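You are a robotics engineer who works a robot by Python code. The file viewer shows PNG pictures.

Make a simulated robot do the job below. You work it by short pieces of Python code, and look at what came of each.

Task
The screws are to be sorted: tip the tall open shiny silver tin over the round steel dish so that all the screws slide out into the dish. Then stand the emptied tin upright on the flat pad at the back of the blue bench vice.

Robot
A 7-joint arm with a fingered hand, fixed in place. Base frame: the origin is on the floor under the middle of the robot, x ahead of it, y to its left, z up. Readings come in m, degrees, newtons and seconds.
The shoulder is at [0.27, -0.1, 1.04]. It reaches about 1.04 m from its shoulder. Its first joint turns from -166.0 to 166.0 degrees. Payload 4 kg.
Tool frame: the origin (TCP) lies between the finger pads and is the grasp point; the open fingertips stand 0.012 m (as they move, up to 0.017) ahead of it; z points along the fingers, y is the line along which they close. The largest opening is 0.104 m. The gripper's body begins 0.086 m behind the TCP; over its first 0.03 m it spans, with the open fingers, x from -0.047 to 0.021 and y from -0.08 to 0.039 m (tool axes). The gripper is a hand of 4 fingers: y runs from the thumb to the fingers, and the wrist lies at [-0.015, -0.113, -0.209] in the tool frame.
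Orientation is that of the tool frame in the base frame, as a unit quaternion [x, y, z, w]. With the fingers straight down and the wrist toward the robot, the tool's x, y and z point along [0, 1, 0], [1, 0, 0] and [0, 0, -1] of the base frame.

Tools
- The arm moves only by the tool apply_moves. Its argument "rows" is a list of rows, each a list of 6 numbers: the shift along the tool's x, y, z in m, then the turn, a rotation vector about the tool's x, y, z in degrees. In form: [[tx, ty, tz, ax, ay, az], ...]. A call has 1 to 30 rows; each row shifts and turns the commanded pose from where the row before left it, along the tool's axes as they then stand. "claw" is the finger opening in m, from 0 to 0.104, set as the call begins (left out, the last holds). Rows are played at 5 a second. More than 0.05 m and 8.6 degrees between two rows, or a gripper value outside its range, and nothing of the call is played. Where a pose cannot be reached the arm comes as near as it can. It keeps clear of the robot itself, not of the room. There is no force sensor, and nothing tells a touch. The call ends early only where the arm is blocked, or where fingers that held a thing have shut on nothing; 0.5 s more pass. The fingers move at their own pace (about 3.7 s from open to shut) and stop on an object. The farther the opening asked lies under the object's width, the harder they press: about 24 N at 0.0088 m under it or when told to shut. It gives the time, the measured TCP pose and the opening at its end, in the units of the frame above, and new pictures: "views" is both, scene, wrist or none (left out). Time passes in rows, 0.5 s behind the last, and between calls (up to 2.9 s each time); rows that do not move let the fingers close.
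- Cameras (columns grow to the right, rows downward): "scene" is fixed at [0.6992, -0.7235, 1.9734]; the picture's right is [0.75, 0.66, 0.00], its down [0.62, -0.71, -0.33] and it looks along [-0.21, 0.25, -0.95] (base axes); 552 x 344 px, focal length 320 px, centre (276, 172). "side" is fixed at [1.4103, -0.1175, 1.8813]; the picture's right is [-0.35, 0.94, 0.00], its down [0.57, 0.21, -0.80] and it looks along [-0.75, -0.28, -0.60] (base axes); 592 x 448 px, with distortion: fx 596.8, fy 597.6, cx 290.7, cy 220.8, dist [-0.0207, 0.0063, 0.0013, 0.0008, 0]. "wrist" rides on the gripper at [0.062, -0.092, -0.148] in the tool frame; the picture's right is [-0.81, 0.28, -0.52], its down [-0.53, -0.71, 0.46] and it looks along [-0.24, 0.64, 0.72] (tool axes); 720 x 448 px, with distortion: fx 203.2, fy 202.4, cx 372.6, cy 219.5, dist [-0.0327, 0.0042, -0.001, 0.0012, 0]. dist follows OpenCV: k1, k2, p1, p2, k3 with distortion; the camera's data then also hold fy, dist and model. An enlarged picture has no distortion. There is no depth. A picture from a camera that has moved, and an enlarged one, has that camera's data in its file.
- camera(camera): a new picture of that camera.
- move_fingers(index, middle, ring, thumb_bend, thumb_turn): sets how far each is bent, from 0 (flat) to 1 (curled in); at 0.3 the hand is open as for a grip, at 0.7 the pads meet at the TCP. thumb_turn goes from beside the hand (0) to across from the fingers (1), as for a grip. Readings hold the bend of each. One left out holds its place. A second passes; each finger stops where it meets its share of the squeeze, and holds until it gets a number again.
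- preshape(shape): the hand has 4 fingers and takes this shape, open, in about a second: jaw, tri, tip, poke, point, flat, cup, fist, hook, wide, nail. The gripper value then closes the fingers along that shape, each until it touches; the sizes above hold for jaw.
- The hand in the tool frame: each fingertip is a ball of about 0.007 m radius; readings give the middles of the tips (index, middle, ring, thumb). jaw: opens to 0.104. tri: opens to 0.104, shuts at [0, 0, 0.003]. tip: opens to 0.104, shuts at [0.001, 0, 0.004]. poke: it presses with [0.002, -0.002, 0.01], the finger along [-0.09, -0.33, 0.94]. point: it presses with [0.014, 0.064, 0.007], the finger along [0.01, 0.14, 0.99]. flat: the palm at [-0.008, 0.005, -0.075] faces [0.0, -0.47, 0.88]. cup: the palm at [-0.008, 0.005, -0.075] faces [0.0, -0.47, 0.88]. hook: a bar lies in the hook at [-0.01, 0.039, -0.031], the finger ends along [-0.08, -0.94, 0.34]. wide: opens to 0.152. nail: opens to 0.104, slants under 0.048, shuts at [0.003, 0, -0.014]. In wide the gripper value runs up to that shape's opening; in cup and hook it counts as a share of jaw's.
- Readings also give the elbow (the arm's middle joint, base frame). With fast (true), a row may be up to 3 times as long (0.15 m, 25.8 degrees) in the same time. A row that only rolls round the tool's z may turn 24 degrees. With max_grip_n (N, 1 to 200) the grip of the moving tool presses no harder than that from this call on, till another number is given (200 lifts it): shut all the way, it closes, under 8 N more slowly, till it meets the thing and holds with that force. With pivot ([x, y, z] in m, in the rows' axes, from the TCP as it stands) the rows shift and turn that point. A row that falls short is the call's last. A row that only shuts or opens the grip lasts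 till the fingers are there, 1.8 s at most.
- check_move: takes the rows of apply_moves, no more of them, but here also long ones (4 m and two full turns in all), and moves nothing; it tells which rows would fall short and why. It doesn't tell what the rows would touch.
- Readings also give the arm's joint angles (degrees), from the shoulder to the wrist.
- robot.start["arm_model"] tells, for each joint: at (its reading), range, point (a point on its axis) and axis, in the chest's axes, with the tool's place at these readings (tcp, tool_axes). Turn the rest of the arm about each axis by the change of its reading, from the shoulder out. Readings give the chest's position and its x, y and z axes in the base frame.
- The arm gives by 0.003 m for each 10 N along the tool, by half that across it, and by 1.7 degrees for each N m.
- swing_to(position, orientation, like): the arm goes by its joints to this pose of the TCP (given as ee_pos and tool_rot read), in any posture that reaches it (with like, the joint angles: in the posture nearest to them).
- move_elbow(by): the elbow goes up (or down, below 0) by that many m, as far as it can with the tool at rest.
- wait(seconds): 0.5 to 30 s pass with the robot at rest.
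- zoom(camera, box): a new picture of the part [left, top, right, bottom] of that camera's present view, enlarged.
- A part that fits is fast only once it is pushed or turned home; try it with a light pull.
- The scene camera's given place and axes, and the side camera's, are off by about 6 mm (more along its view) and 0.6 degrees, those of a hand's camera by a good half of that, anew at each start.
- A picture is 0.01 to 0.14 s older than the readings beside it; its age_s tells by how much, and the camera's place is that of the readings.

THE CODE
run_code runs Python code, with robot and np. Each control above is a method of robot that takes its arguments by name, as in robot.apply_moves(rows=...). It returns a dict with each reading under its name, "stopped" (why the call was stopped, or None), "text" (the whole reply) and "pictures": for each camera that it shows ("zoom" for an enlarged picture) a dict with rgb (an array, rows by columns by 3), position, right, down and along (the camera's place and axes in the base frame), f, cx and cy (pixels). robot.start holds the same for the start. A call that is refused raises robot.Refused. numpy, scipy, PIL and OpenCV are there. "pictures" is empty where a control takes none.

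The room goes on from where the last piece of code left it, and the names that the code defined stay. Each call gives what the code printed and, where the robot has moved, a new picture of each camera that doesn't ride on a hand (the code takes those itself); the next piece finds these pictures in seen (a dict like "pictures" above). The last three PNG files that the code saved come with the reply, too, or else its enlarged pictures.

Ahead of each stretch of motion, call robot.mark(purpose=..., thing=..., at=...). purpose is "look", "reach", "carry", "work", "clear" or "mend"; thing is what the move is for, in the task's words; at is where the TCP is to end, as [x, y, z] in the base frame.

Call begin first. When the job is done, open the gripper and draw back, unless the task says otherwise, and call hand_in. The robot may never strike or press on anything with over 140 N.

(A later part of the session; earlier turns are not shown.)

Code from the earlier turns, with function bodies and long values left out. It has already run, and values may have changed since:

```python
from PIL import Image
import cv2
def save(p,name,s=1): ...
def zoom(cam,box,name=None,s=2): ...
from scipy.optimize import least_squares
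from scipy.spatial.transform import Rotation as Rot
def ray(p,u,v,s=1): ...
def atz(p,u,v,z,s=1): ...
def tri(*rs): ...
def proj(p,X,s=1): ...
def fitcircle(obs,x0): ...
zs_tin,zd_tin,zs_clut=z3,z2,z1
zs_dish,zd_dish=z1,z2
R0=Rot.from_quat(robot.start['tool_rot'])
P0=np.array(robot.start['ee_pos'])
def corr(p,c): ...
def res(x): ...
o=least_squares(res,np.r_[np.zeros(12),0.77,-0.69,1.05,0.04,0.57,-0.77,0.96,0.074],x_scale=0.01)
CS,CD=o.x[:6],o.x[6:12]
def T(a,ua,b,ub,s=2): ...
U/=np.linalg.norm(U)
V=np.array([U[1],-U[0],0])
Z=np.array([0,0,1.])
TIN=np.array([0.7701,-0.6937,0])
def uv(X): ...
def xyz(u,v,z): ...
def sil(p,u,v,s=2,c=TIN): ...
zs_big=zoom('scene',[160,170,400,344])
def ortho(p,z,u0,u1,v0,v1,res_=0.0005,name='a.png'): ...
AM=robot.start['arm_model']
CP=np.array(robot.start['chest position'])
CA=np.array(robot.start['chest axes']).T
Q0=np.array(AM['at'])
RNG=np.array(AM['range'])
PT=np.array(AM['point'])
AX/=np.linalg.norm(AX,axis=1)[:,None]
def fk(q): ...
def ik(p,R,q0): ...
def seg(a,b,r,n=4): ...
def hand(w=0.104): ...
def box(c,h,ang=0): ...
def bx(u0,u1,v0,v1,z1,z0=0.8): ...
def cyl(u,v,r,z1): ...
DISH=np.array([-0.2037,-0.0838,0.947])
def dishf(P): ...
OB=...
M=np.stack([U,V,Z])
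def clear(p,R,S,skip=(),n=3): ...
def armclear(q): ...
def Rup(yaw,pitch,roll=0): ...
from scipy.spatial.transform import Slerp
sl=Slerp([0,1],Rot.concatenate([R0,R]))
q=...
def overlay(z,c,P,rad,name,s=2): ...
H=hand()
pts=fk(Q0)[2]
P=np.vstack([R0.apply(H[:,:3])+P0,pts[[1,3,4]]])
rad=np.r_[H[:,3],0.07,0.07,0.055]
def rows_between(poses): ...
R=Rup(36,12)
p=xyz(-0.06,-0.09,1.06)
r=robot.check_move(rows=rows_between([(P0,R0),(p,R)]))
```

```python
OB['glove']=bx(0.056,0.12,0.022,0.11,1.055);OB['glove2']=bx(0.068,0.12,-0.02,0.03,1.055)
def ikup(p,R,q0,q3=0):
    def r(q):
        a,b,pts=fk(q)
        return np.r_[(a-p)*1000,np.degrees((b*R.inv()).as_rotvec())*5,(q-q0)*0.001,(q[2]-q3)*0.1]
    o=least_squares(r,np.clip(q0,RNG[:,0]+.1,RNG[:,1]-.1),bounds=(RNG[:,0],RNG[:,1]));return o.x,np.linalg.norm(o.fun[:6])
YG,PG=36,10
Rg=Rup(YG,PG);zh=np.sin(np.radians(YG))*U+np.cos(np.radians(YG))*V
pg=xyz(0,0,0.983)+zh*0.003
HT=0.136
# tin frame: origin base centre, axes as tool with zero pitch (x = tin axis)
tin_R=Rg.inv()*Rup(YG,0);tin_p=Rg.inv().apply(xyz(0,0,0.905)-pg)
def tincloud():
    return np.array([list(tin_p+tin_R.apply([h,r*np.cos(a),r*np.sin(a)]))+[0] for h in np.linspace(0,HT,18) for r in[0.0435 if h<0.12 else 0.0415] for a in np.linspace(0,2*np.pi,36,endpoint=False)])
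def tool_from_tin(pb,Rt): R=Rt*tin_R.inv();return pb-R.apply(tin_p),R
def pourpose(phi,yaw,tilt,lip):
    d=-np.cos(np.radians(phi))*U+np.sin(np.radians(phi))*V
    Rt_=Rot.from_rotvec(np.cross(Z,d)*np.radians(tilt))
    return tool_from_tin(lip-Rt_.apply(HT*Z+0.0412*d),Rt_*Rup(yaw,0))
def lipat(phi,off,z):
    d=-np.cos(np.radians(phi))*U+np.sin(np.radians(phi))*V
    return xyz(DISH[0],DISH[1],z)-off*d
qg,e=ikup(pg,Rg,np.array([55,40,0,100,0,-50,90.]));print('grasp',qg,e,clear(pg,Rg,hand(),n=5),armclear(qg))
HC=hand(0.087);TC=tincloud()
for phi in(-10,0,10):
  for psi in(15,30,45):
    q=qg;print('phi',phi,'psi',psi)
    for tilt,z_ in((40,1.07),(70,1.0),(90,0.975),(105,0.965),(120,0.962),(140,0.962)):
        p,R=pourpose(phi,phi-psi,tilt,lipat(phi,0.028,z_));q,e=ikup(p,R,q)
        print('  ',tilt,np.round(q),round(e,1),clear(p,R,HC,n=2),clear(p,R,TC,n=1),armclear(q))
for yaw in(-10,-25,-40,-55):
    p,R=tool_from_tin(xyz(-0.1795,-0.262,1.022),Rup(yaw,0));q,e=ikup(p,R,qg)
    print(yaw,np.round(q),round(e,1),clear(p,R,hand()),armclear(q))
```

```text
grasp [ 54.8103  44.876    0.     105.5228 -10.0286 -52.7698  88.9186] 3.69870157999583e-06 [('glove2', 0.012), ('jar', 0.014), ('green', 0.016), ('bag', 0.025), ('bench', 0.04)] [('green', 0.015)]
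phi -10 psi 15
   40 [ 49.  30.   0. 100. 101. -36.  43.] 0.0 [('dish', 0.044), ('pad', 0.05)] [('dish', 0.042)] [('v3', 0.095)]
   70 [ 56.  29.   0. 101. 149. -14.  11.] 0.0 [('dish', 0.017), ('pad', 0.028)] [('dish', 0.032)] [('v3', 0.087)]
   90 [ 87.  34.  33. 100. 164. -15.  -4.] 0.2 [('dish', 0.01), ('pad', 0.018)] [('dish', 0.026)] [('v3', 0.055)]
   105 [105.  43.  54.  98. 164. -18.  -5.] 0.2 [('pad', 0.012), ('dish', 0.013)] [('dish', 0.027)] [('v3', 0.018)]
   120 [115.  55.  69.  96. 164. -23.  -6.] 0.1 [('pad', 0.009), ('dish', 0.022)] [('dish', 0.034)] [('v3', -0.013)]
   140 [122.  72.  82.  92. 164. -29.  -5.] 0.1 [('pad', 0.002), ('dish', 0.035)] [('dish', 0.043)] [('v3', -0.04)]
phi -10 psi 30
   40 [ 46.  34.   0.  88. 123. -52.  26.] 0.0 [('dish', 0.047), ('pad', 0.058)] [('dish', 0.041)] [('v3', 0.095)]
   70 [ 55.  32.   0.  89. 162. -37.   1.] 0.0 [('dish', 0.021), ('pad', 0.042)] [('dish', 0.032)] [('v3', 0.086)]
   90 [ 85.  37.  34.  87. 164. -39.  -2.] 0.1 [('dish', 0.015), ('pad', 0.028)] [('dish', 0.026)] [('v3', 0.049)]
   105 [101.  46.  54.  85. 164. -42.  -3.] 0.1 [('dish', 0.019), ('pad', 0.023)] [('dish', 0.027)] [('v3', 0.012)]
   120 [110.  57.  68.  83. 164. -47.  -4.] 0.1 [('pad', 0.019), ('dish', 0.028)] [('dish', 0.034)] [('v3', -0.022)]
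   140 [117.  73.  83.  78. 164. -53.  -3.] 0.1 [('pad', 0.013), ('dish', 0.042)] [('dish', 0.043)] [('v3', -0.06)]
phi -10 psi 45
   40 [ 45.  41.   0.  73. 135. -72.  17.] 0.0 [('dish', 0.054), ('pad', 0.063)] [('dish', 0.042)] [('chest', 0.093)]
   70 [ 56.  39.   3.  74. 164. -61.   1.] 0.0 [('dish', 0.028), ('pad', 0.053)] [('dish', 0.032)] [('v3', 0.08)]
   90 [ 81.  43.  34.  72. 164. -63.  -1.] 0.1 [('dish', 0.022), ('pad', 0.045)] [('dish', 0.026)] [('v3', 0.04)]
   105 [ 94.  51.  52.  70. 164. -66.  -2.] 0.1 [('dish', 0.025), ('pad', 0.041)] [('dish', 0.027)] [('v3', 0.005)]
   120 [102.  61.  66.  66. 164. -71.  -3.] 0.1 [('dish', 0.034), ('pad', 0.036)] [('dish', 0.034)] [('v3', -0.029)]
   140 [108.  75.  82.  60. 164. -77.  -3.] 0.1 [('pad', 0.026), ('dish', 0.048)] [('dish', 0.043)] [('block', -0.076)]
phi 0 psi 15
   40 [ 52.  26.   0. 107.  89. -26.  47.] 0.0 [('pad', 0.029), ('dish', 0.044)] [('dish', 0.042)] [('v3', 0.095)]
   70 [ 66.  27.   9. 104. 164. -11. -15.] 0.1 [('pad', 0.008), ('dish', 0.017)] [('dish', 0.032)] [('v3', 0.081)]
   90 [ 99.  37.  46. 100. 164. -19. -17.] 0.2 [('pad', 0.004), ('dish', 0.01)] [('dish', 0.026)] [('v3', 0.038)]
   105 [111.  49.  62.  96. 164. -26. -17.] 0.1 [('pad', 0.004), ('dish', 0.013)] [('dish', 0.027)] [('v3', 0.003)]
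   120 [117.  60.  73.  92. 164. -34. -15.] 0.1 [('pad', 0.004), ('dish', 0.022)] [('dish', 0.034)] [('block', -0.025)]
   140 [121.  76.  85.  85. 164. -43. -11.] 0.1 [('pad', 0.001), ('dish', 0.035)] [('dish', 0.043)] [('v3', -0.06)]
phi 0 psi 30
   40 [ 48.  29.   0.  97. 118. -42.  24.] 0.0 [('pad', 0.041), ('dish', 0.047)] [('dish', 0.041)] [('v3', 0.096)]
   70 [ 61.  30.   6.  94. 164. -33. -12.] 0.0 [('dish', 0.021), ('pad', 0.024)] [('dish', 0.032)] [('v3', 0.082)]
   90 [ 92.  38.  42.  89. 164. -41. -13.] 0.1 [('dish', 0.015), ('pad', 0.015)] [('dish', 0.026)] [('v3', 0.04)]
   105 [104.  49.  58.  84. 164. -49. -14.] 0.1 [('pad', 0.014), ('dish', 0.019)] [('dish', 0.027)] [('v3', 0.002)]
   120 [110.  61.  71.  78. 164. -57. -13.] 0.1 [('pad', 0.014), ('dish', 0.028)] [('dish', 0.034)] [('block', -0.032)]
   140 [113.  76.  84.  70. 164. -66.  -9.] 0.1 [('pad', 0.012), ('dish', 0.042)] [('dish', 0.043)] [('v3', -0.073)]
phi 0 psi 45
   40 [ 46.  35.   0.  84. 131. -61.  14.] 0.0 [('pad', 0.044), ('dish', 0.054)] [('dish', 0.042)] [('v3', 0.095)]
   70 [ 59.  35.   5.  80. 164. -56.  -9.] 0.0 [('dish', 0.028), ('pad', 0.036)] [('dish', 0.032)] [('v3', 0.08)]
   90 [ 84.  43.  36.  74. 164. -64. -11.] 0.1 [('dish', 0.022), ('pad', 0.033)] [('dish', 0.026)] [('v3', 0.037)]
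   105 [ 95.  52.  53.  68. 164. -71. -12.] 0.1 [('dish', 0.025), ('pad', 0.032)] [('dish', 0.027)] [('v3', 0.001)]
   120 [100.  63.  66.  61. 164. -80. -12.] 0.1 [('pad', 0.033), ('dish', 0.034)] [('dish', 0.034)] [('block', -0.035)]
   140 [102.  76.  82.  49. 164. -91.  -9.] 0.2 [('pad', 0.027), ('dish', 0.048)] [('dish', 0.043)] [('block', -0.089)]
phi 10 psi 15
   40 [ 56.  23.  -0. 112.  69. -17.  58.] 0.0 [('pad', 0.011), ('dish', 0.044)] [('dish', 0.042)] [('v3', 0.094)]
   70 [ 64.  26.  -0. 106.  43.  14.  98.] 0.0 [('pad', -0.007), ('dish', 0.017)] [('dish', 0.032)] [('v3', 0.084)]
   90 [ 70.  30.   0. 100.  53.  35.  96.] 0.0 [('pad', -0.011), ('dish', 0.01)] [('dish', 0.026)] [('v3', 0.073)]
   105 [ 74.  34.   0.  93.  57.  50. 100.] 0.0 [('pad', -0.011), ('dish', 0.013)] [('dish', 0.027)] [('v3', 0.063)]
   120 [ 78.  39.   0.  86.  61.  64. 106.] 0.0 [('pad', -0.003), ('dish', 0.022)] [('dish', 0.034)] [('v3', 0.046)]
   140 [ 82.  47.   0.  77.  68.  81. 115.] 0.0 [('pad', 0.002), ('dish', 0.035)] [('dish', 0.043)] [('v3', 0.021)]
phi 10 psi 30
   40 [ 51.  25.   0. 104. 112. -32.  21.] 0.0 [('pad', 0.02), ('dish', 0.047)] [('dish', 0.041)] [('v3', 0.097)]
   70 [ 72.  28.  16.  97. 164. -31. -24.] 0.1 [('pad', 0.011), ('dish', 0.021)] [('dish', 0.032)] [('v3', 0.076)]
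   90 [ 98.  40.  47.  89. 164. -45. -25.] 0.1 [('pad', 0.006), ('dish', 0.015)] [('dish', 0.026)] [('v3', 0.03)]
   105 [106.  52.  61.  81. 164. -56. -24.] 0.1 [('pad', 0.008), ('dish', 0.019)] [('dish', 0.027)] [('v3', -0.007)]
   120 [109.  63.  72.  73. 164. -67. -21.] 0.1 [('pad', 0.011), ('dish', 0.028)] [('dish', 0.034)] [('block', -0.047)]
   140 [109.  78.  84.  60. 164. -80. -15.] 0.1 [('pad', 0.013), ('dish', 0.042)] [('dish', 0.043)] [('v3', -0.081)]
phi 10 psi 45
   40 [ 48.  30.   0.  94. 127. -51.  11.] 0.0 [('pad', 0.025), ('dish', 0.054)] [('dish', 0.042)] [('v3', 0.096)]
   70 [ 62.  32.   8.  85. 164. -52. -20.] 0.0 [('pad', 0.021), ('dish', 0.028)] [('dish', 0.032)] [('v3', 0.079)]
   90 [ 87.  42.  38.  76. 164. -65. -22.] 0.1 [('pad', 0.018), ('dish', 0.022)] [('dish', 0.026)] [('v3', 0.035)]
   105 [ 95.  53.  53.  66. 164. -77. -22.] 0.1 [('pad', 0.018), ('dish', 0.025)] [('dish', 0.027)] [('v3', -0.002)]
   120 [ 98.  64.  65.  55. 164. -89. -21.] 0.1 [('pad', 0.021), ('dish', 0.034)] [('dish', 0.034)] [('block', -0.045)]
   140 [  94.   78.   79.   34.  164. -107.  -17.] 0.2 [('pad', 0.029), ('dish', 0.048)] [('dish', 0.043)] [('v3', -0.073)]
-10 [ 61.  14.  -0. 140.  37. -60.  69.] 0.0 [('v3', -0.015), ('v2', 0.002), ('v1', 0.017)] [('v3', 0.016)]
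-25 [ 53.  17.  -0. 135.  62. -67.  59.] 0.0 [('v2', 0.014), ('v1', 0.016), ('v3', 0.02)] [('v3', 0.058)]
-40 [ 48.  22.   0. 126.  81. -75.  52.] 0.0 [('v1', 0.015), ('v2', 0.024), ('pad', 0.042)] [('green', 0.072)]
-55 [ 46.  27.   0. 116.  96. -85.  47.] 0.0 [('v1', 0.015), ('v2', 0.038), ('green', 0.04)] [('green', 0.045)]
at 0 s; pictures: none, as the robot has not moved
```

```python
for phi in(-30,-20,-10):
  for psi in(0,12,24):
    q=np.array([65,30,0,100,30,30,140.]);print('phi',phi,'psi',psi)
    for tilt,z_ in((75,1.0),(90,0.98),(105,0.968),(120,0.962),(140,0.965)):
        p,R=pourpose(phi,phi-psi,tilt,lipat(phi,0.028,z_));q,e=ikup(p,R,np.array([65,30,0,100,30,30,140.]))
        print('  ',tilt,np.round(q),round(e,1),clear(p,R,HC,n=2),clear(p,R,TC,n=1),armclear(q))
Rh=Rup(28,12);ph=pg-zh*0.075+Z*0.075
qh,e=ikup(ph,Rh,qg);print(qh,ph)
for t in np.linspace(0,1,16):
    q=Q0+(qh-Q0)*t;p,R,pts=fk(q);d=(ph-P0)/np.linalg.norm(ph-P0)
    print(round(t,2),uv(p),round(np.linalg.norm(np.cross(p-P0,d)),3),clear(p,R,hand(),n=2),armclear(q))
```

```text
phi -30 psi 0
   75 [ 53.  34.  -0. 100.  82. -19.  96.] 0.0 [('dish', 0.016), ('bench', 0.05)] [('dish', 0.037)] [('green', 0.078)]
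   90 [ 56.  33.  -0. 103.  41. -11. 145.] 0.0 [('dish', 0.009), ('pad', 0.045)] [('dish', 0.031)] [('v3', 0.084)]
   105 [ 77.  34.  22. 106.  14. -15. 172.] 0.1 [('dish', 0.009), ('pad', 0.027)] [('dish', 0.03)] [('pad', 0.063)]
   120 [100.  42.  48. 108.  10. -19. 172.] 0.2 [('pad', 0.009), ('dish', 0.014)] [('dish', 0.034)] [('v3', 0.023)]
   140 [ 70.  34.  -0. 109. 136.  44.  77.] 0.0 [('pad', -0.021), ('v1', -0.001)] [('dish', 0.046)] [('v1', 0.004)]
phi -30 psi 12
   75 [ 25.  41. -42.  92.  22.  19. 172.] 0.2 [('dish', 0.02), ('bench', 0.054)] [('dish', 0.037)] [('v3', 0.113)]
   90 [ 46.  33. -16.  96.  20.  11. 172.] 0.1 [('dish', 0.013), ('pad', 0.054)] [('dish', 0.031)] [('v3', 0.093)]
   105 [ 62.  31.   0.  99.  69.  11. 125.] 0.0 [('dish', 0.015), ('pad', 0.037)] [('dish', 0.03)] [('v3', 0.078)]
   120 [ 67.  32.  -0. 102.  99.  24. 102.] 0.0 [('dish', 0.021), ('pad', 0.022)] [('dish', 0.034)] [('pad', 0.072)]
   140 [ 74.  34.   0. 104. 110.  43. 100.] 0.0 [('pad', 0.005), ('v1', 0.025)] [('dish', 0.046)] [('v1', 0.03)]
phi -30 psi 24
   75 [ 26.  44. -46.  82.  25.  39. 172.] 0.2 [('dish', 0.024), ('bench', 0.059)] [('dish', 0.037)] [('v3', 0.112)]
   90 [ 45.  36. -21.  87.  23.  31. 172.] 0.1 [('dish', 0.018), ('bench', 0.059)] [('dish', 0.031)] [('v3', 0.093)]
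   105 [ 64.  33.  -0.  91.  35.  27. 160.] 0.0 [('dish', 0.02), ('pad', 0.047)] [('dish', 0.03)] [('v3', 0.075)]
   120 [ 69.  33.   0.  94.  65.  34. 135.] 0.0 [('dish', 0.026), ('pad', 0.033)] [('dish', 0.034)] [('v3', 0.069)]
   140 [ 76.  36.   0.  96.  88.  50. 121.] 0.0 [('pad', 0.018), ('dish', 0.043)] [('dish', 0.046)] [('v3', 0.056)]
phi -20 psi 0
   75 [ 56.  31.  -0. 105.  50. -12. 119.] 0.0 [('dish', 0.016), ('pad', 0.038)] [('dish', 0.037)] [('v3', 0.086)]
   90 [ 68.  31.  10. 107.   2. -10. 172.] 0.1 [('dish', 0.009), ('pad', 0.025)] [('dish', 0.031)] [('v1', 0.07)]
   105 [ 93.  37.  38. 107.  -1. -12. 172.] 0.2 [('dish', 0.009), ('pad', 0.011)] [('dish', 0.03)] [('v3', 0.042)]
   120 [ 69.  32.  -0. 107. 122.  33.  71.] 0.0 [('pad', 0.002), ('dish', 0.014)] [('dish', 0.034)] [('v1', 0.029)]
   140 [ 74.  35.  -0. 107. 120.  49.  86.] 0.0 [('pad', -0.006), ('v1', -0.004)] [('dish', 0.046)] [('v1', 0.001)]
phi -20 psi 12
   75 [ 39.  33. -23.  98.   5.  12. 172.] 0.1 [('dish', 0.02), ('pad', 0.045)] [('dish', 0.037)] [('v3', 0.102)]
   90 [ 60.  30.  -0.  99.  26.  10. 152.] 0.0 [('dish', 0.013), ('pad', 0.034)] [('dish', 0.031)] [('v3', 0.082)]
   105 [ 65.  31.   0. 100.  74.  20. 111.] 0.0 [('dish', 0.015), ('pad', 0.023)] [('dish', 0.03)] [('v3', 0.076)]
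   120 [ 71.  32.   0. 101.  88.  34. 104.] 0.0 [('pad', 0.015), ('dish', 0.021)] [('dish', 0.034)] [('v1', 0.068)]
   140 [ 77.  36.   0. 100.  97.  52. 105.] 0.0 [('pad', 0.004), ('v1', 0.026)] [('dish', 0.046)] [('v1', 0.031)]
phi -20 psi 24
   75 [ 38.  35. -25.  88.   8.  32. 172.] 0.1 [('dish', 0.024), ('pad', 0.054)] [('dish', 0.037)] [('v3', 0.101)]
   90 [ 60.  32.  -0.  90.  12.  29. 168.] 0.0 [('dish', 0.018), ('pad', 0.042)] [('dish', 0.031)] [('v3', 0.08)]
   105 [ 66.  33.   0.  91.  42.  33. 144.] 0.0 [('dish', 0.02), ('pad', 0.031)] [('dish', 0.03)] [('v3', 0.073)]
   120 [ 72.  34.   0.  91.  63.  43. 129.] 0.0 [('pad', 0.024), ('dish', 0.026)] [('dish', 0.034)] [('v3', 0.065)]
   140 [ 78.  39.   0.  91.  79.  59. 122.] 0.0 [('pad', 0.014), ('dish', 0.043)] [('dish', 0.046)] [('v3', 0.046)]
phi -10 psi 0
   75 [ 60.  29.   0. 109. -12. -10. 171.] 0.0 [('dish', 0.016), ('pad', 0.017)] [('dish', 0.037)] [('v1', 0.068)]
   90 [ 64.  30.  -0. 108. 123.  17.  44.] 0.0 [('pad', 0.005), ('dish', 0.009)] [('dish', 0.031)] [('v1', 0.05)]
   105 [ 68.  31.  -0. 107. 110.  29.  66.] 0.0 [('pad', -0.003), ('dish', 0.009)] [('dish', 0.03)] [('v1', 0.039)]
   120 [ 72.  33.  -0. 106. 106.  41.  79.] 0.0 [('pad', -0.007), ('dish', 0.014)] [('dish', 0.034)] [('v1', 0.025)]
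   140 [ 77.  37.   0. 103. 105.  56.  92.] 0.0 [('pad', -0.011), ('v1', -0.002)] [('dish', 0.046)] [('v1', 0.003)]
phi -10 psi 12
   75 [ 58.  28.  -0. 102. -10.   9. 172.] 0.0 [('dish', 0.02), ('pad', 0.025)] [('dish', 0.037)] [('v3', 0.086)]
   90 [ 63.  29.   0. 101.  54.  16. 115.] 0.0 [('dish', 0.013), ('pad', 0.017)] [('dish', 0.031)] [('v3', 0.08)]
   105 [ 69.  31.   0. 100.  71.  30. 105.] 0.0 [('pad', 0.01), ('dish', 0.015)] [('dish', 0.03)] [('v3', 0.073)]
   120 [ 73.  34.   0.  98.  79.  43. 104.] 0.0 [('pad', 0.006), ('dish', 0.021)] [('dish', 0.034)] [('v3', 0.064)]
   140 [ 79.  39.   0.  95.  86.  60. 109.] 0.0 [('pad', 0.002), ('v1', 0.035)] [('dish', 0.046)] [('v1', 0.04)]
phi -10 psi 24
   75 [ 56.  30.  -2.  93.  -8.  28. 172.] 0.0 [('dish', 0.024), ('pad', 0.035)] [('dish', 0.037)] [('v3', 0.086)]
   90 [ 63.  31.  -0.  92.  23.  31. 148.] 0.0 [('dish', 0.018), ('pad', 0.024)] [('dish', 0.031)] [('v3', 0.078)]
   105 [ 69.  33.   0.  91.  45.  40. 132.] 0.0 [('pad', 0.019), ('dish', 0.02)] [('dish', 0.03)] [('v3', 0.07)]
   120 [ 74.  36.   0.  88.  59.  52. 125.] 0.0 [('pad', 0.015), ('dish', 0.026)] [('dish', 0.034)] [('v3', 0.058)]
   140 [ 80.  42.   0.  84.  71.  69. 123.] 0.0 [('pad', 0.011), ('dish', 0.043)] [('dish', 0.046)] [('v3', 0.036)]
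[ 57.2277  31.05    -0.0006 116.3723  -3.0292 -47.8923  84.3584] [ 0.6991 -0.682   1.058 ]
0.0 [ 0.1645 -0.6757  1.2338] 0.002 [('sander', 0.242), ('v3', 0.255)] [('v3', 0.122)]
0.07 [ 0.189  -0.6297  1.2419] 0.04 [('sander', 0.217), ('v3', 0.281)] [('v3', 0.122)]
0.13 [ 0.2084 -0.5802  1.2471] 0.078 [('sander', 0.199), ('v3', 0.306)] [('v3', 0.122)]
0.2 [ 0.2221 -0.5281  1.2493] 0.111 [('sander', 0.193), ('green', 0.285)] [('v3', 0.122)]
0.27 [ 0.2299 -0.4744  1.2485] 0.138 [('sander', 0.195), ('chest', 0.25)] [('v3', 0.122)]
0.33 [ 0.2314 -0.42    1.2447] 0.159 [('sander', 0.178), ('chest', 0.2)] [('v3', 0.122)]
0.4 [ 0.2267 -0.3662  1.2379] 0.173 [('chest', 0.152), ('sander', 0.169)] [('v3', 0.122)]
0.47 [ 0.2158 -0.3138  1.2281] 0.181 [('chest', 0.106), ('sander', 0.161)] [('v3', 0.122)]
0.53 [ 0.1989 -0.264   1.2155] 0.182 [('chest', 0.071), ('sander', 0.154)] [('v3', 0.122)]
0.6 [ 0.1764 -0.2177  1.2   ] 0.175 [('chest', 0.062), ('sander', 0.15)] [('v3', 0.121)]
0.67 [ 0.1487 -0.1758  1.1819] 0.162 [('chest', 0.047), ('stuff', 0.117)] [('v3', 0.118)]
0.73 [ 0.1166 -0.1392  1.1613] 0.141 [('chest', 0.032), ('stuff', 0.095)] [('v3', 0.115)]
0.8 [ 0.0805 -0.1086  1.1384] 0.114 [('chest', 0.062), ('stuff', 0.084)] [('v3', 0.111)]
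0.87 [ 0.0415 -0.0846  1.1134] 0.081 [('stuff', 0.053), ('green', 0.076)] [('v3', 0.102)]
0.93 [ 0.0002 -0.0677  1.0865] 0.043 [('stuff', 0.051), ('green', 0.06)] [('green', 0.07)]
1.0 [-0.0423 -0.0582  1.058 ] 0.0 [('v1', 0.034), ('pad', 0.046)] [('v1', 0.039)]
at 0 s; pictures: none, as the robot has not moved
```

```python
Rh=Rup(24,14);ph=xyz(-0.06,-0.115,1.115)
qh,e=ikup(ph,Rh,qg);print(qh,ph)
for t in np.linspace(0.4,1,10):
    q=Q0+(qh-Q0)*t;p,R,pts=fk(q);d=(ph-P0)/np.linalg.norm(ph-P0)
    print(round(t,2),uv(p),round(np.linalg.norm(np.cross(p-P0,d)),3),clear(p,R,hand(),n=2),armclear(q))
def bez(P,t):
    P=[np.array(p,float) for p in P]
    while len(P)>1:P=[a*(1-t)+b*t for a,b in zip(P[:-1],P[1:])]
    return P[0]
OB['tin']=cyl(0,0,0.0437,1.041)
for t in np.linspace(0,1,13):
    p=bez([ph,pg-zh*0.075+Z*0.06+U*0.005,pg-zh*0.04+Z*0.015,pg],t);a=bez([[24,14],[28,12],[34,10],[YG,PG]],t);R=Rup(*a);q,e=ikup(p,R,qh)
    print(round(t,2),uv(p),np.round(q),clear(p,R,hand(),n=3),armclear(q))
```

```text
[ 58.8078  19.1699  -0.0009 123.7447   0.5368 -41.7714  81.1318] [ 0.6466 -0.6541  1.115 ]
0.4 [ 0.2143 -0.3976  1.2373] 0.157 [('sander', 0.174), ('chest', 0.179)] [('v3', 0.122)]
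0.47 [ 0.2022 -0.3506  1.2307] 0.164 [('chest', 0.14), ('sander', 0.17)] [('v3', 0.122)]
0.53 [ 0.1844 -0.3057  1.2222] 0.164 [('chest', 0.107), ('sander', 0.167)] [('v3', 0.122)]
0.6 [ 0.1612 -0.2639  1.2119] 0.158 [('chest', 0.09), ('sander', 0.169)] [('v3', 0.122)]
0.67 [ 0.1331 -0.2259  1.1997] 0.146 [('chest', 0.099), ('stuff', 0.155)] [('v3', 0.122)]
0.73 [ 0.1005 -0.1924  1.1858] 0.128 [('chest', 0.077), ('stuff', 0.135)] [('v3', 0.119)]
0.8 [ 0.0642 -0.1641  1.1703] 0.103 [('chest', 0.082), ('green', 0.131)] [('v3', 0.116)]
0.87 [ 0.0248 -0.1415  1.1532] 0.074 [('v3', 0.11), ('chest', 0.113)] [('v3', 0.112)]
0.93 [-0.0169 -0.125   1.1348] 0.039 [('v3', 0.073), ('v2', 0.094)] [('v3', 0.078)]
1.0 [-0.06  -0.115  1.115] 0.0 [('v3', 0.039), ('v2', 0.052)] [('v3', 0.044)]
0.0 [-0.06  -0.115  1.115] [ 59.  19.  -0. 124.   1. -42.  81.] [('v3', 0.039), ('v2', 0.052), ('v1', 0.065)] [('v3', 0.044)]
0.08 [-0.0545 -0.1014  1.0976] [ 58.  22.   0. 122.  -0. -44.  82.] [('v3', 0.04), ('v2', 0.045), ('v1', 0.051)] [('v3', 0.045)]
0.17 [-0.0492 -0.0888  1.0813] [ 58.  25.   0. 121.  -1. -46.  83.] [('v1', 0.04), ('v2', 0.043), ('pad', 0.046)] [('v1', 0.045)]
0.25 [-0.0441 -0.0773  1.0661] [ 58.  28.   0. 119.  -2. -48.  84.] [('v1', 0.033), ('pad', 0.041), ('v2', 0.045)] [('v1', 0.038)]
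0.33 [-0.0391 -0.0665  1.0521] [ 57.  31.   0. 118.  -4. -49.  85.] [('v1', 0.029), ('pad', 0.042), ('tin', 0.043)] [('v1', 0.034)]
0.42 [-0.0343 -0.0565  1.0393] [ 57.  33.   0. 116.  -5. -51.  85.] [('v1', 0.03), ('tin', 0.034), ('green', 0.035)] [('v1', 0.035)]
0.5 [-0.0294 -0.0471  1.0276] [ 57.  36.   0. 115.  -6. -52.  86.] [('tin', 0.027), ('green', 0.027), ('v1', 0.033)] [('green', 0.032)]
0.58 [-0.0246 -0.0383  1.0172] [ 57.  38.   0. 113.  -7. -52.  87.] [('tin', 0.02), ('green', 0.022), ('pad', 0.038)] [('green', 0.027)]
0.67 [-0.0197 -0.0298  1.0079] [ 56.  39.   0. 112.  -8. -53.  87.] [('tin', 0.015), ('green', 0.019), ('pad', 0.037)] [('green', 0.024)]
0.75 [-0.0146 -0.0216  0.9998] [ 56.  41.   0. 110.  -9. -53.  88.] [('tin', 0.011), ('green', 0.018), ('pad', 0.037)] [('green', 0.023)]
0.83 [-0.0094 -0.0136  0.993 ] [ 56.  43.   0. 109.  -9. -53.  88.] [('tin', 0.008), ('green', 0.017), ('glove2', 0.03)] [('green', 0.021)]
0.92 [-0.004  -0.0056  0.9874] [ 55.  44.   0. 107. -10. -53.  89.] [('tin', 0.007), ('green', 0.017), ('glove2', 0.021)] [('green', 0.018)]
1.0 [0.0018 0.0024 0.983 ] [ 55.  45.   0. 106. -10. -53.  89.] [('tin', 0.007), ('glove2', 0.012), ('jar', 0.014)] [('green', 0.015)]
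at 0 s; pictures: none, as the robot has not moved
```

```python
Rh=Rup(24,14);ph=xyz(-0.052,-0.11,1.112)
qh,e=ikup(ph,Rh,qg)
L=lambda a:[float(x) for x in a]
robot.mark(purpose='reach',thing='tall open shiny silver tin',at=L(pg))
st=robot.swing_to(position=L(ph),orientation=L(Rh.as_quat()),like=L(qh));print(st['text']);print(qh,ph,fk(np.array(st['joint angles']))[0])
w1=robot.camera(camera='wrist')['pictures']['wrist'];save(w1,'a.png',2)
zs_h1=zoom('scene',[240,200,360,320],'b.png')
zd_h1=zoom('side',[90,230,290,380],'c.png')
```

```text
t: 4.3
ee_pos: [0.6552, -0.6523, 1.1126]
tool_rot: [0.776, -0.147, 0.604, 0.112]
width: 0.104
shape: jaw
bend: [0.3, 0.3, 0.3, 0.3, 0.97]
fingertips: [[0.0069, 0.0578, 0.0029], [-0.0108, 0.0593, 0.0039], [-0.0275, 0.0593, 0.0012], [0.0003, -0.0584, 0.0022]]
joint angles: [56.1, 19.2, -1.9, 123.6, 1.7, -41.6, 81.1]
elbow: [0.3701, -0.2477, 1.4273]
chest position: [0.2721, -0.0024, 1.039]
chest axes: [[1.0, -0.0001, -0.0015], [0.0001, 1.0, 0.0017], [0.0015, -0.0017, 1.0]]
[ 57.6401  19.7944  -0.0009 123.3526   2.2459 -42.0209  80.0891] [ 0.6558 -0.652   1.112 ] [ 0.6539 -0.6504  1.1153]
at 4 s; pictures: scene, side, a.png, b.png, c.png
```

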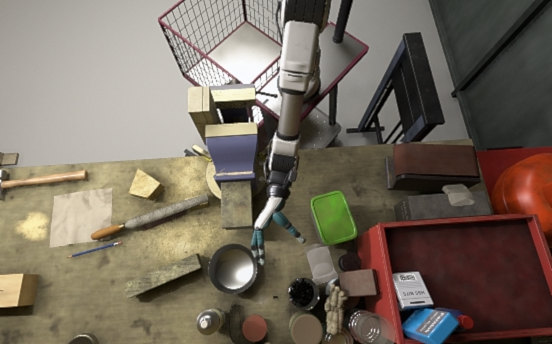

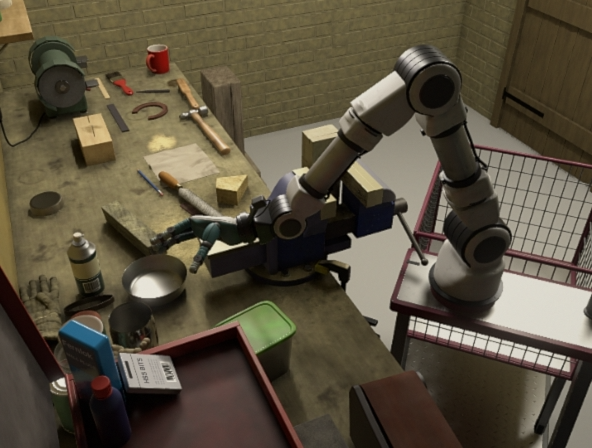

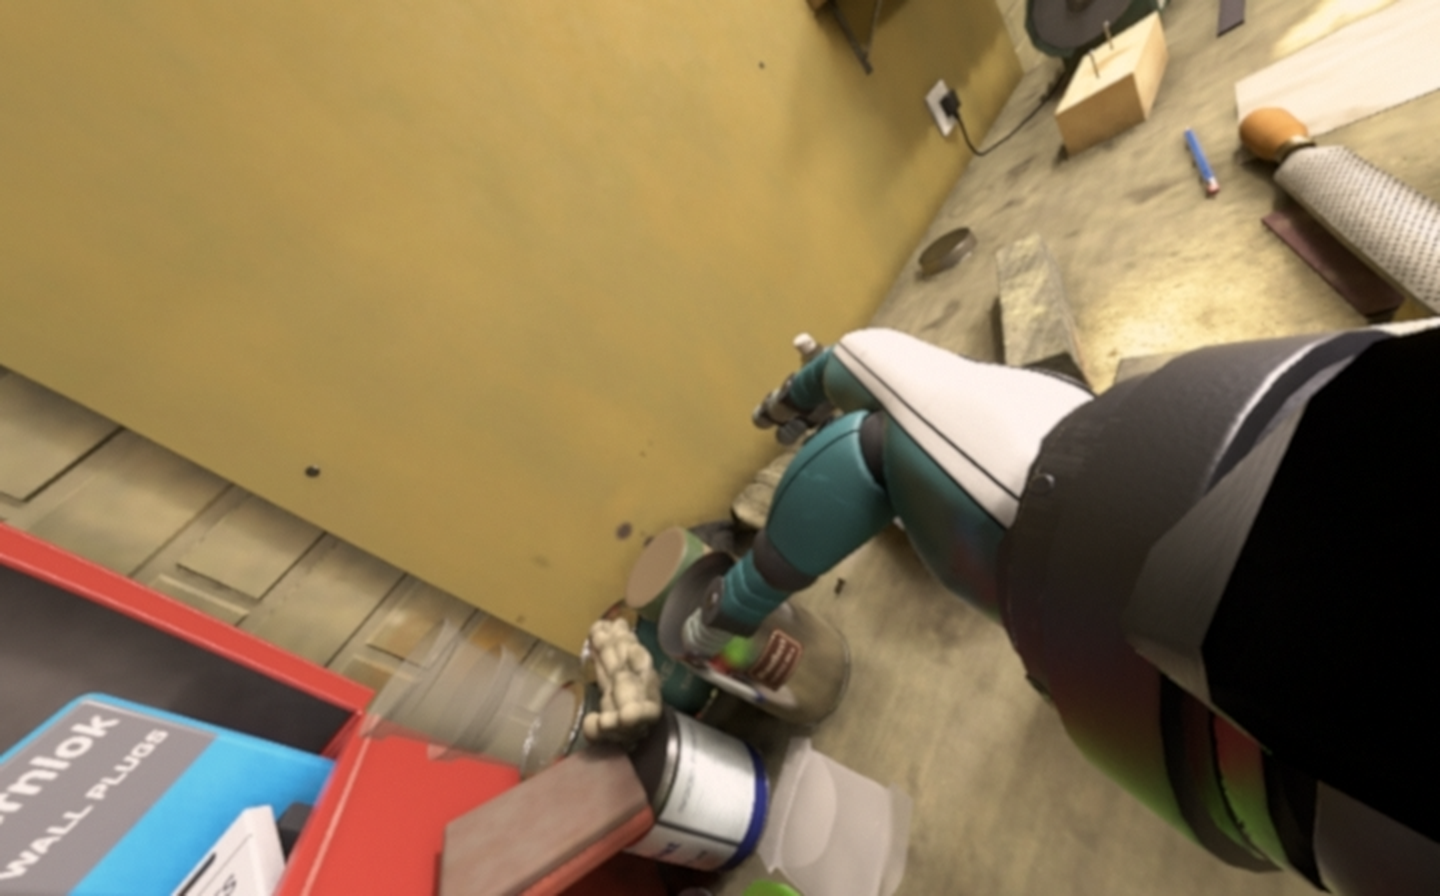

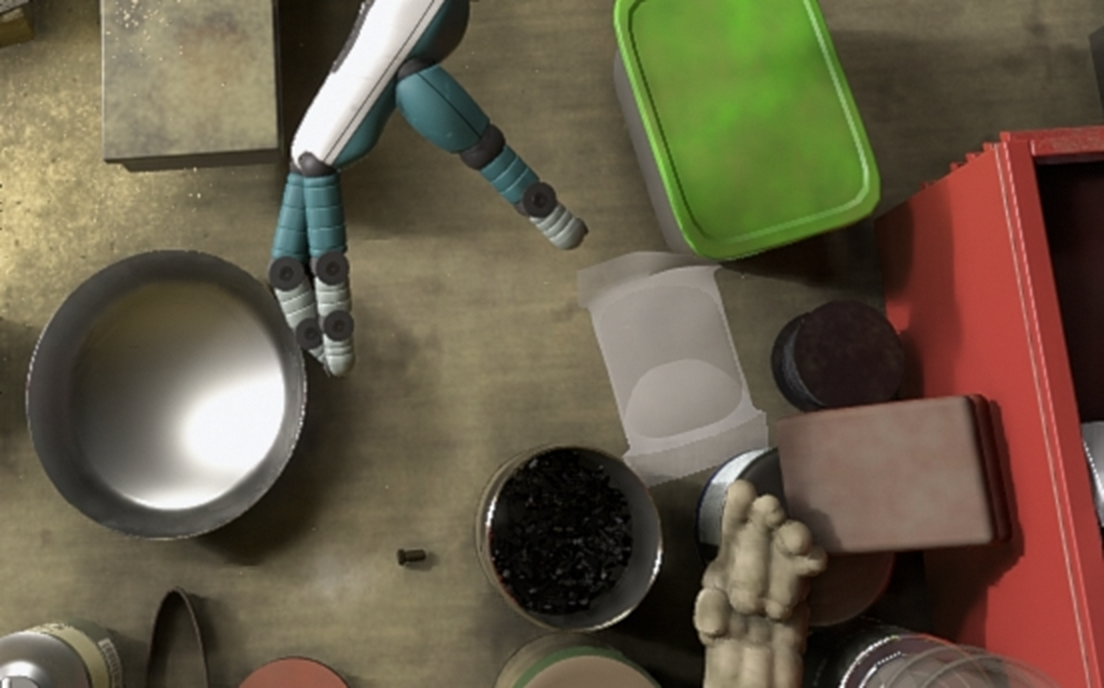

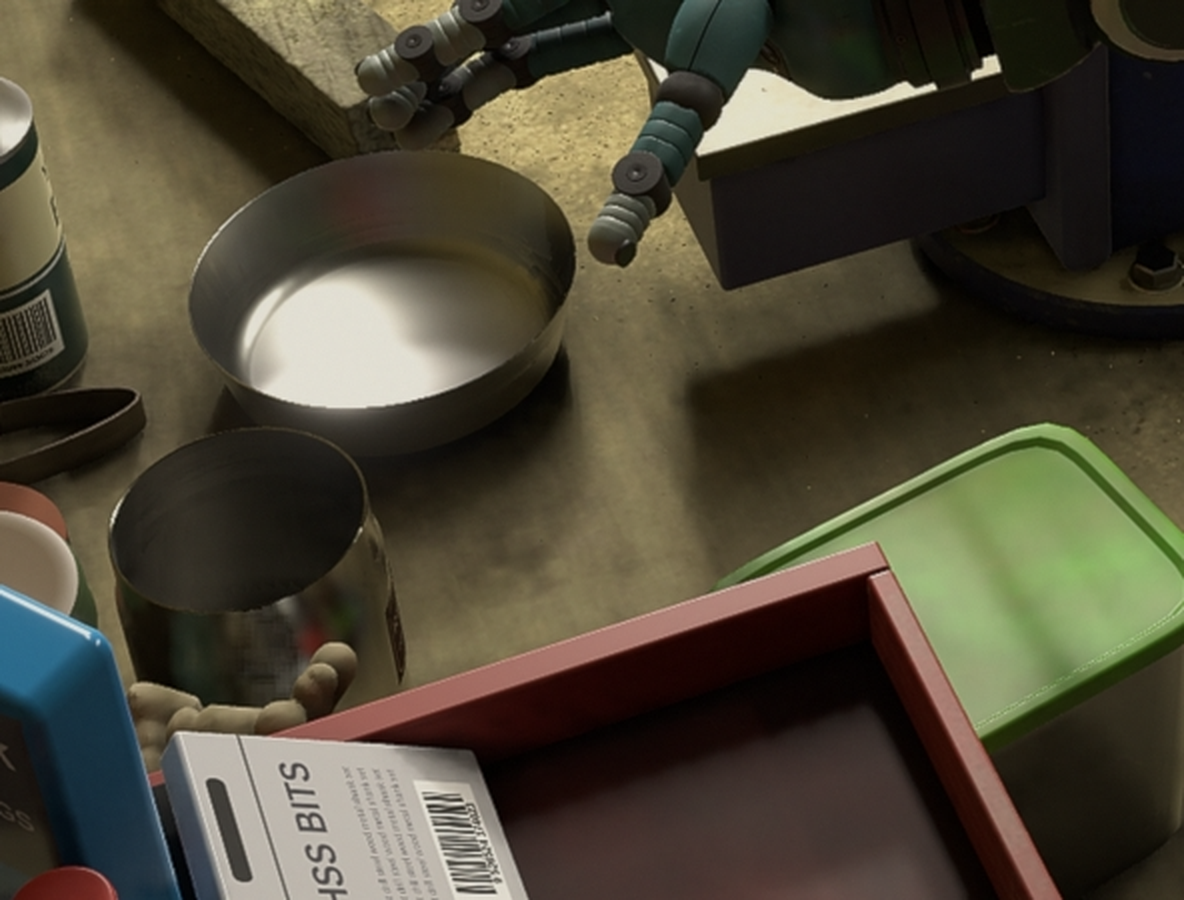

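```python
def pose(st): return np.array(st['ee_pos']),Rot.from_quat(st['tool_rot'])
p1,R1=pose(st);tips1=R1.apply(st['fingertips'])+p1
zs_f=zoom('scene',[240,198,320,272],'a.png')
zd_f=zoom('side',[145,205,245,280],'b.png')
zw1=zoom('wrist',[280,250,480,448],'c.png')
print(proj(corr(zs_f,CS),tips1,2),proj(corr(zd_f,CD),tips1,2))
def drawtin(z,c,pb,ax,name,s=2,extra=[]):
    im=np.array(Image.fromarray(z['rgb']).resize((z['rgb'].shape[1]*s,z['rgb'].shape[0]*s),Image.LANCZOS));p=corr(z,c)
    a=np.cross(ax,[0.3,0.5,0.1]);a/=np.linalg.norm(a);b=np.cross(ax,a)
    for h,r in((0,0.0435),(HT,0.0412)):
        for q in proj(p,[pb+h*ax+r*(np.cos(t)*a+np.sin(t)*b) for t in np.linspace(0,2*np.pi,48)],s): cv2.circle(im,(int(q[0]),int(q[1])),1,(0,255,255),-1)
    for X in extra:
        q=proj(p,X,s)[0];cv2.circle(im,(int(q[0]),int(q[1])),3,(255,0,0),-1)
    Image.fromarray(im).save(name)
drawtin(zw1,np.zeros(6),xyz(0,0,0.905),Z,'c.png',extra=tips1)
```

```text
[[397.5647 603.312 ]
 [389.8514 598.7751]
 [381.5437 580.8243]
 [758.5756 399.7618]] [[104.9162 455.4747]
 [129.9399 520.7793]
 [173.6178 570.8414]
 [565.5718 778.9038]]
at 4 s; pictures: a.png, b.png, c.png
```

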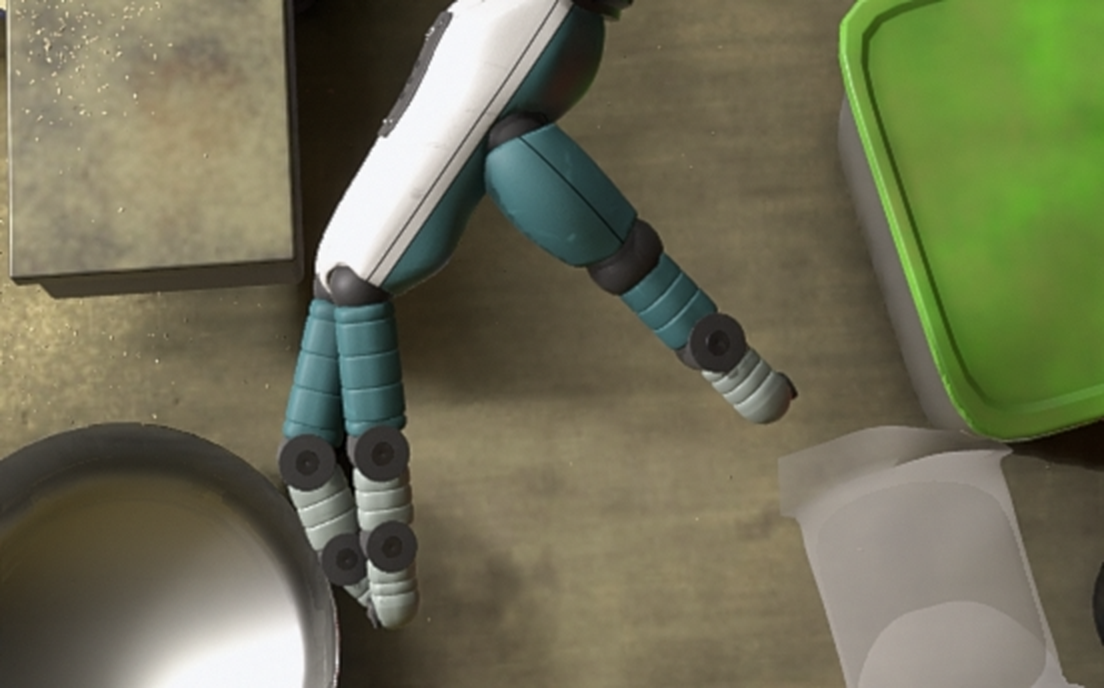

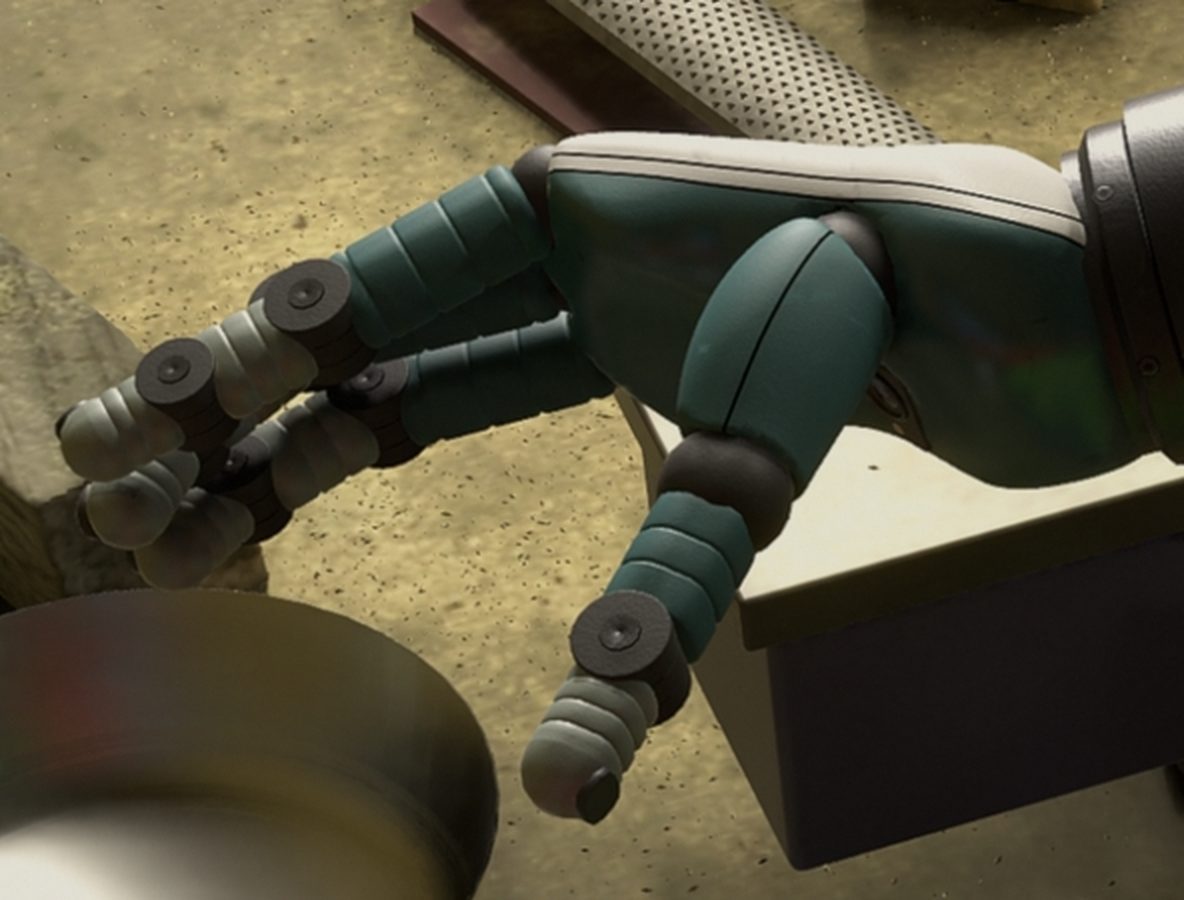

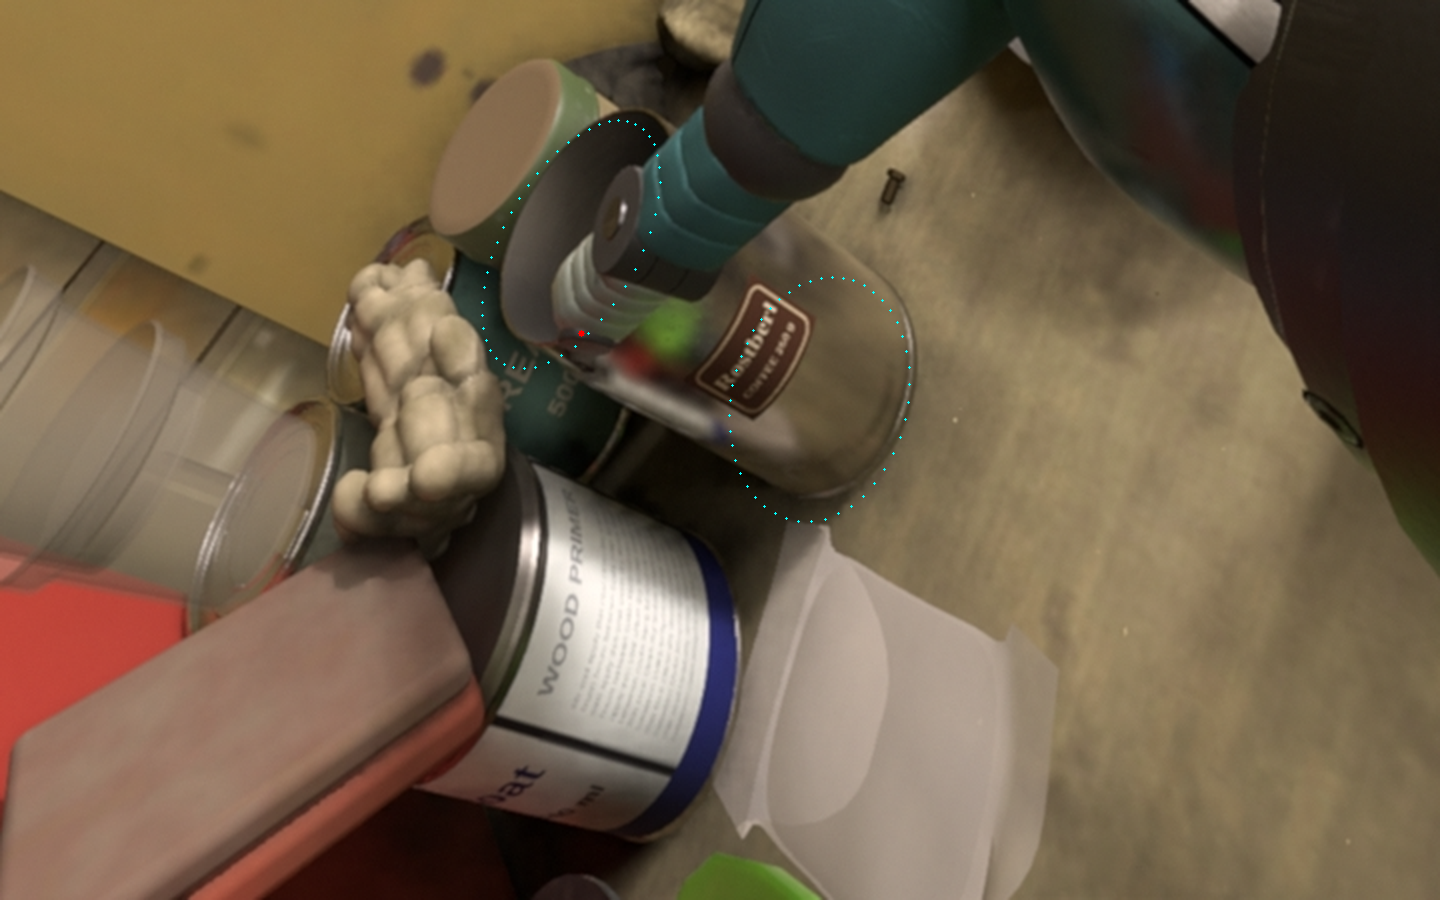

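```python
known2=[(0,zs_f,tips1[0],(394,605)),(0,zs_f,tips1[3],(764,397)),(1,zd_f,tips1[0],(103,440)),(1,zd_f,tips1[1],(128,507)),(1,zd_f,tips1[3],(570,770))]
def res2(x):
    r=list(res(x));c=[x[:6],x[6:12]]
    for i,p,X,u in known2: r+=list((proj(corr(p,c[i]),X,2)[0]-u)/(4. if i==0 else 6.))
    return np.array(r)
o2=least_squares(res2,o.x,x_scale=0.01);res2(o2.x);print(o2.cost,o2.x[12:]);print(res.Xs[:4])
CS,CD=o2.x[:6],o2.x[6:12]
print(T(zs_dish,(176,196),zd_dish,(742,170)))
def inTool(u,v,x,p=p1,R=R1,z=None):
    o_,d=ray(corr(z or zs_f,CS),u,v,2);o_=R.inv().apply(o_-p);d=R.inv().apply(d);return o_+d*(x-o_[0])/d[0]
for n,a in dict(thIP=(717,342,0.009),thMCP=(624,257,0.002),thCMC=(520,143,0.004),thtip=(764,397,0),idDIP=(392,547,0.015),idPIP=(381,453,0.018),idMCP=(360,295,0.012),idtip=(394,605,0.007),mPIP=(307,462,-0.002),mDIP=(346,559,-0.003),thenar=(525,240,0.002),thMCPin=(596,285,0.002),thIPin=(690,367,0)).items(): print(n,inTool(*a))
im=np.array(Image.fromarray(zs_f['rgb']).resize((1104,688),Image.LANCZOS))
for dz,col in((0,(0,255,255)),(0.008,(255,255,0))):
    for q in proj(corr(zs_f,CS),[p1+R1.apply([0,0.0435*np.cos(t),dz+0.0435*np.sin(t)]) for t in np.linspace(0,6.283,90)],2): cv2.circle(im,(int(q[0]),int(q[1])),1,col,-1)
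Image.fromarray(im).save('a.png')
```

```text
13.77519464987817 [ 0.7703 -0.6936  1.0382  0.0412  0.5663 -0.7774  0.944   0.0746]
[[ 0.3728 -0.6128  1.0186]
 [ 0.4381 -0.5493  1.0199]
 [ 0.5358 -0.6478  1.0193]
 [ 0.4718 -0.7117  1.019 ]]
(array([ 0.4477, -0.8172,  0.9025]), [0.0003, 0.0003])
thIP [ 0.009  -0.0539 -0.0188]
thMCP [ 0.002  -0.042  -0.0511]
thCMC [ 0.004  -0.0299 -0.0934]
thtip [ 0.     -0.0599  0.0025]
idDIP [ 0.015   0.0525 -0.0124]
idPIP [ 0.018   0.0438 -0.0367]
idMCP [ 0.012   0.0296 -0.077 ]
idtip [0.007  0.059  0.0031]
mPIP [-0.002   0.0631 -0.0415]
mDIP [-0.003   0.0653 -0.0126]
thenar [ 0.002  -0.019  -0.0684]
thMCPin [ 0.002  -0.0313 -0.0479]
thIPin [ 0.     -0.0449 -0.0148]
at 4 s; pictures: a.png
```

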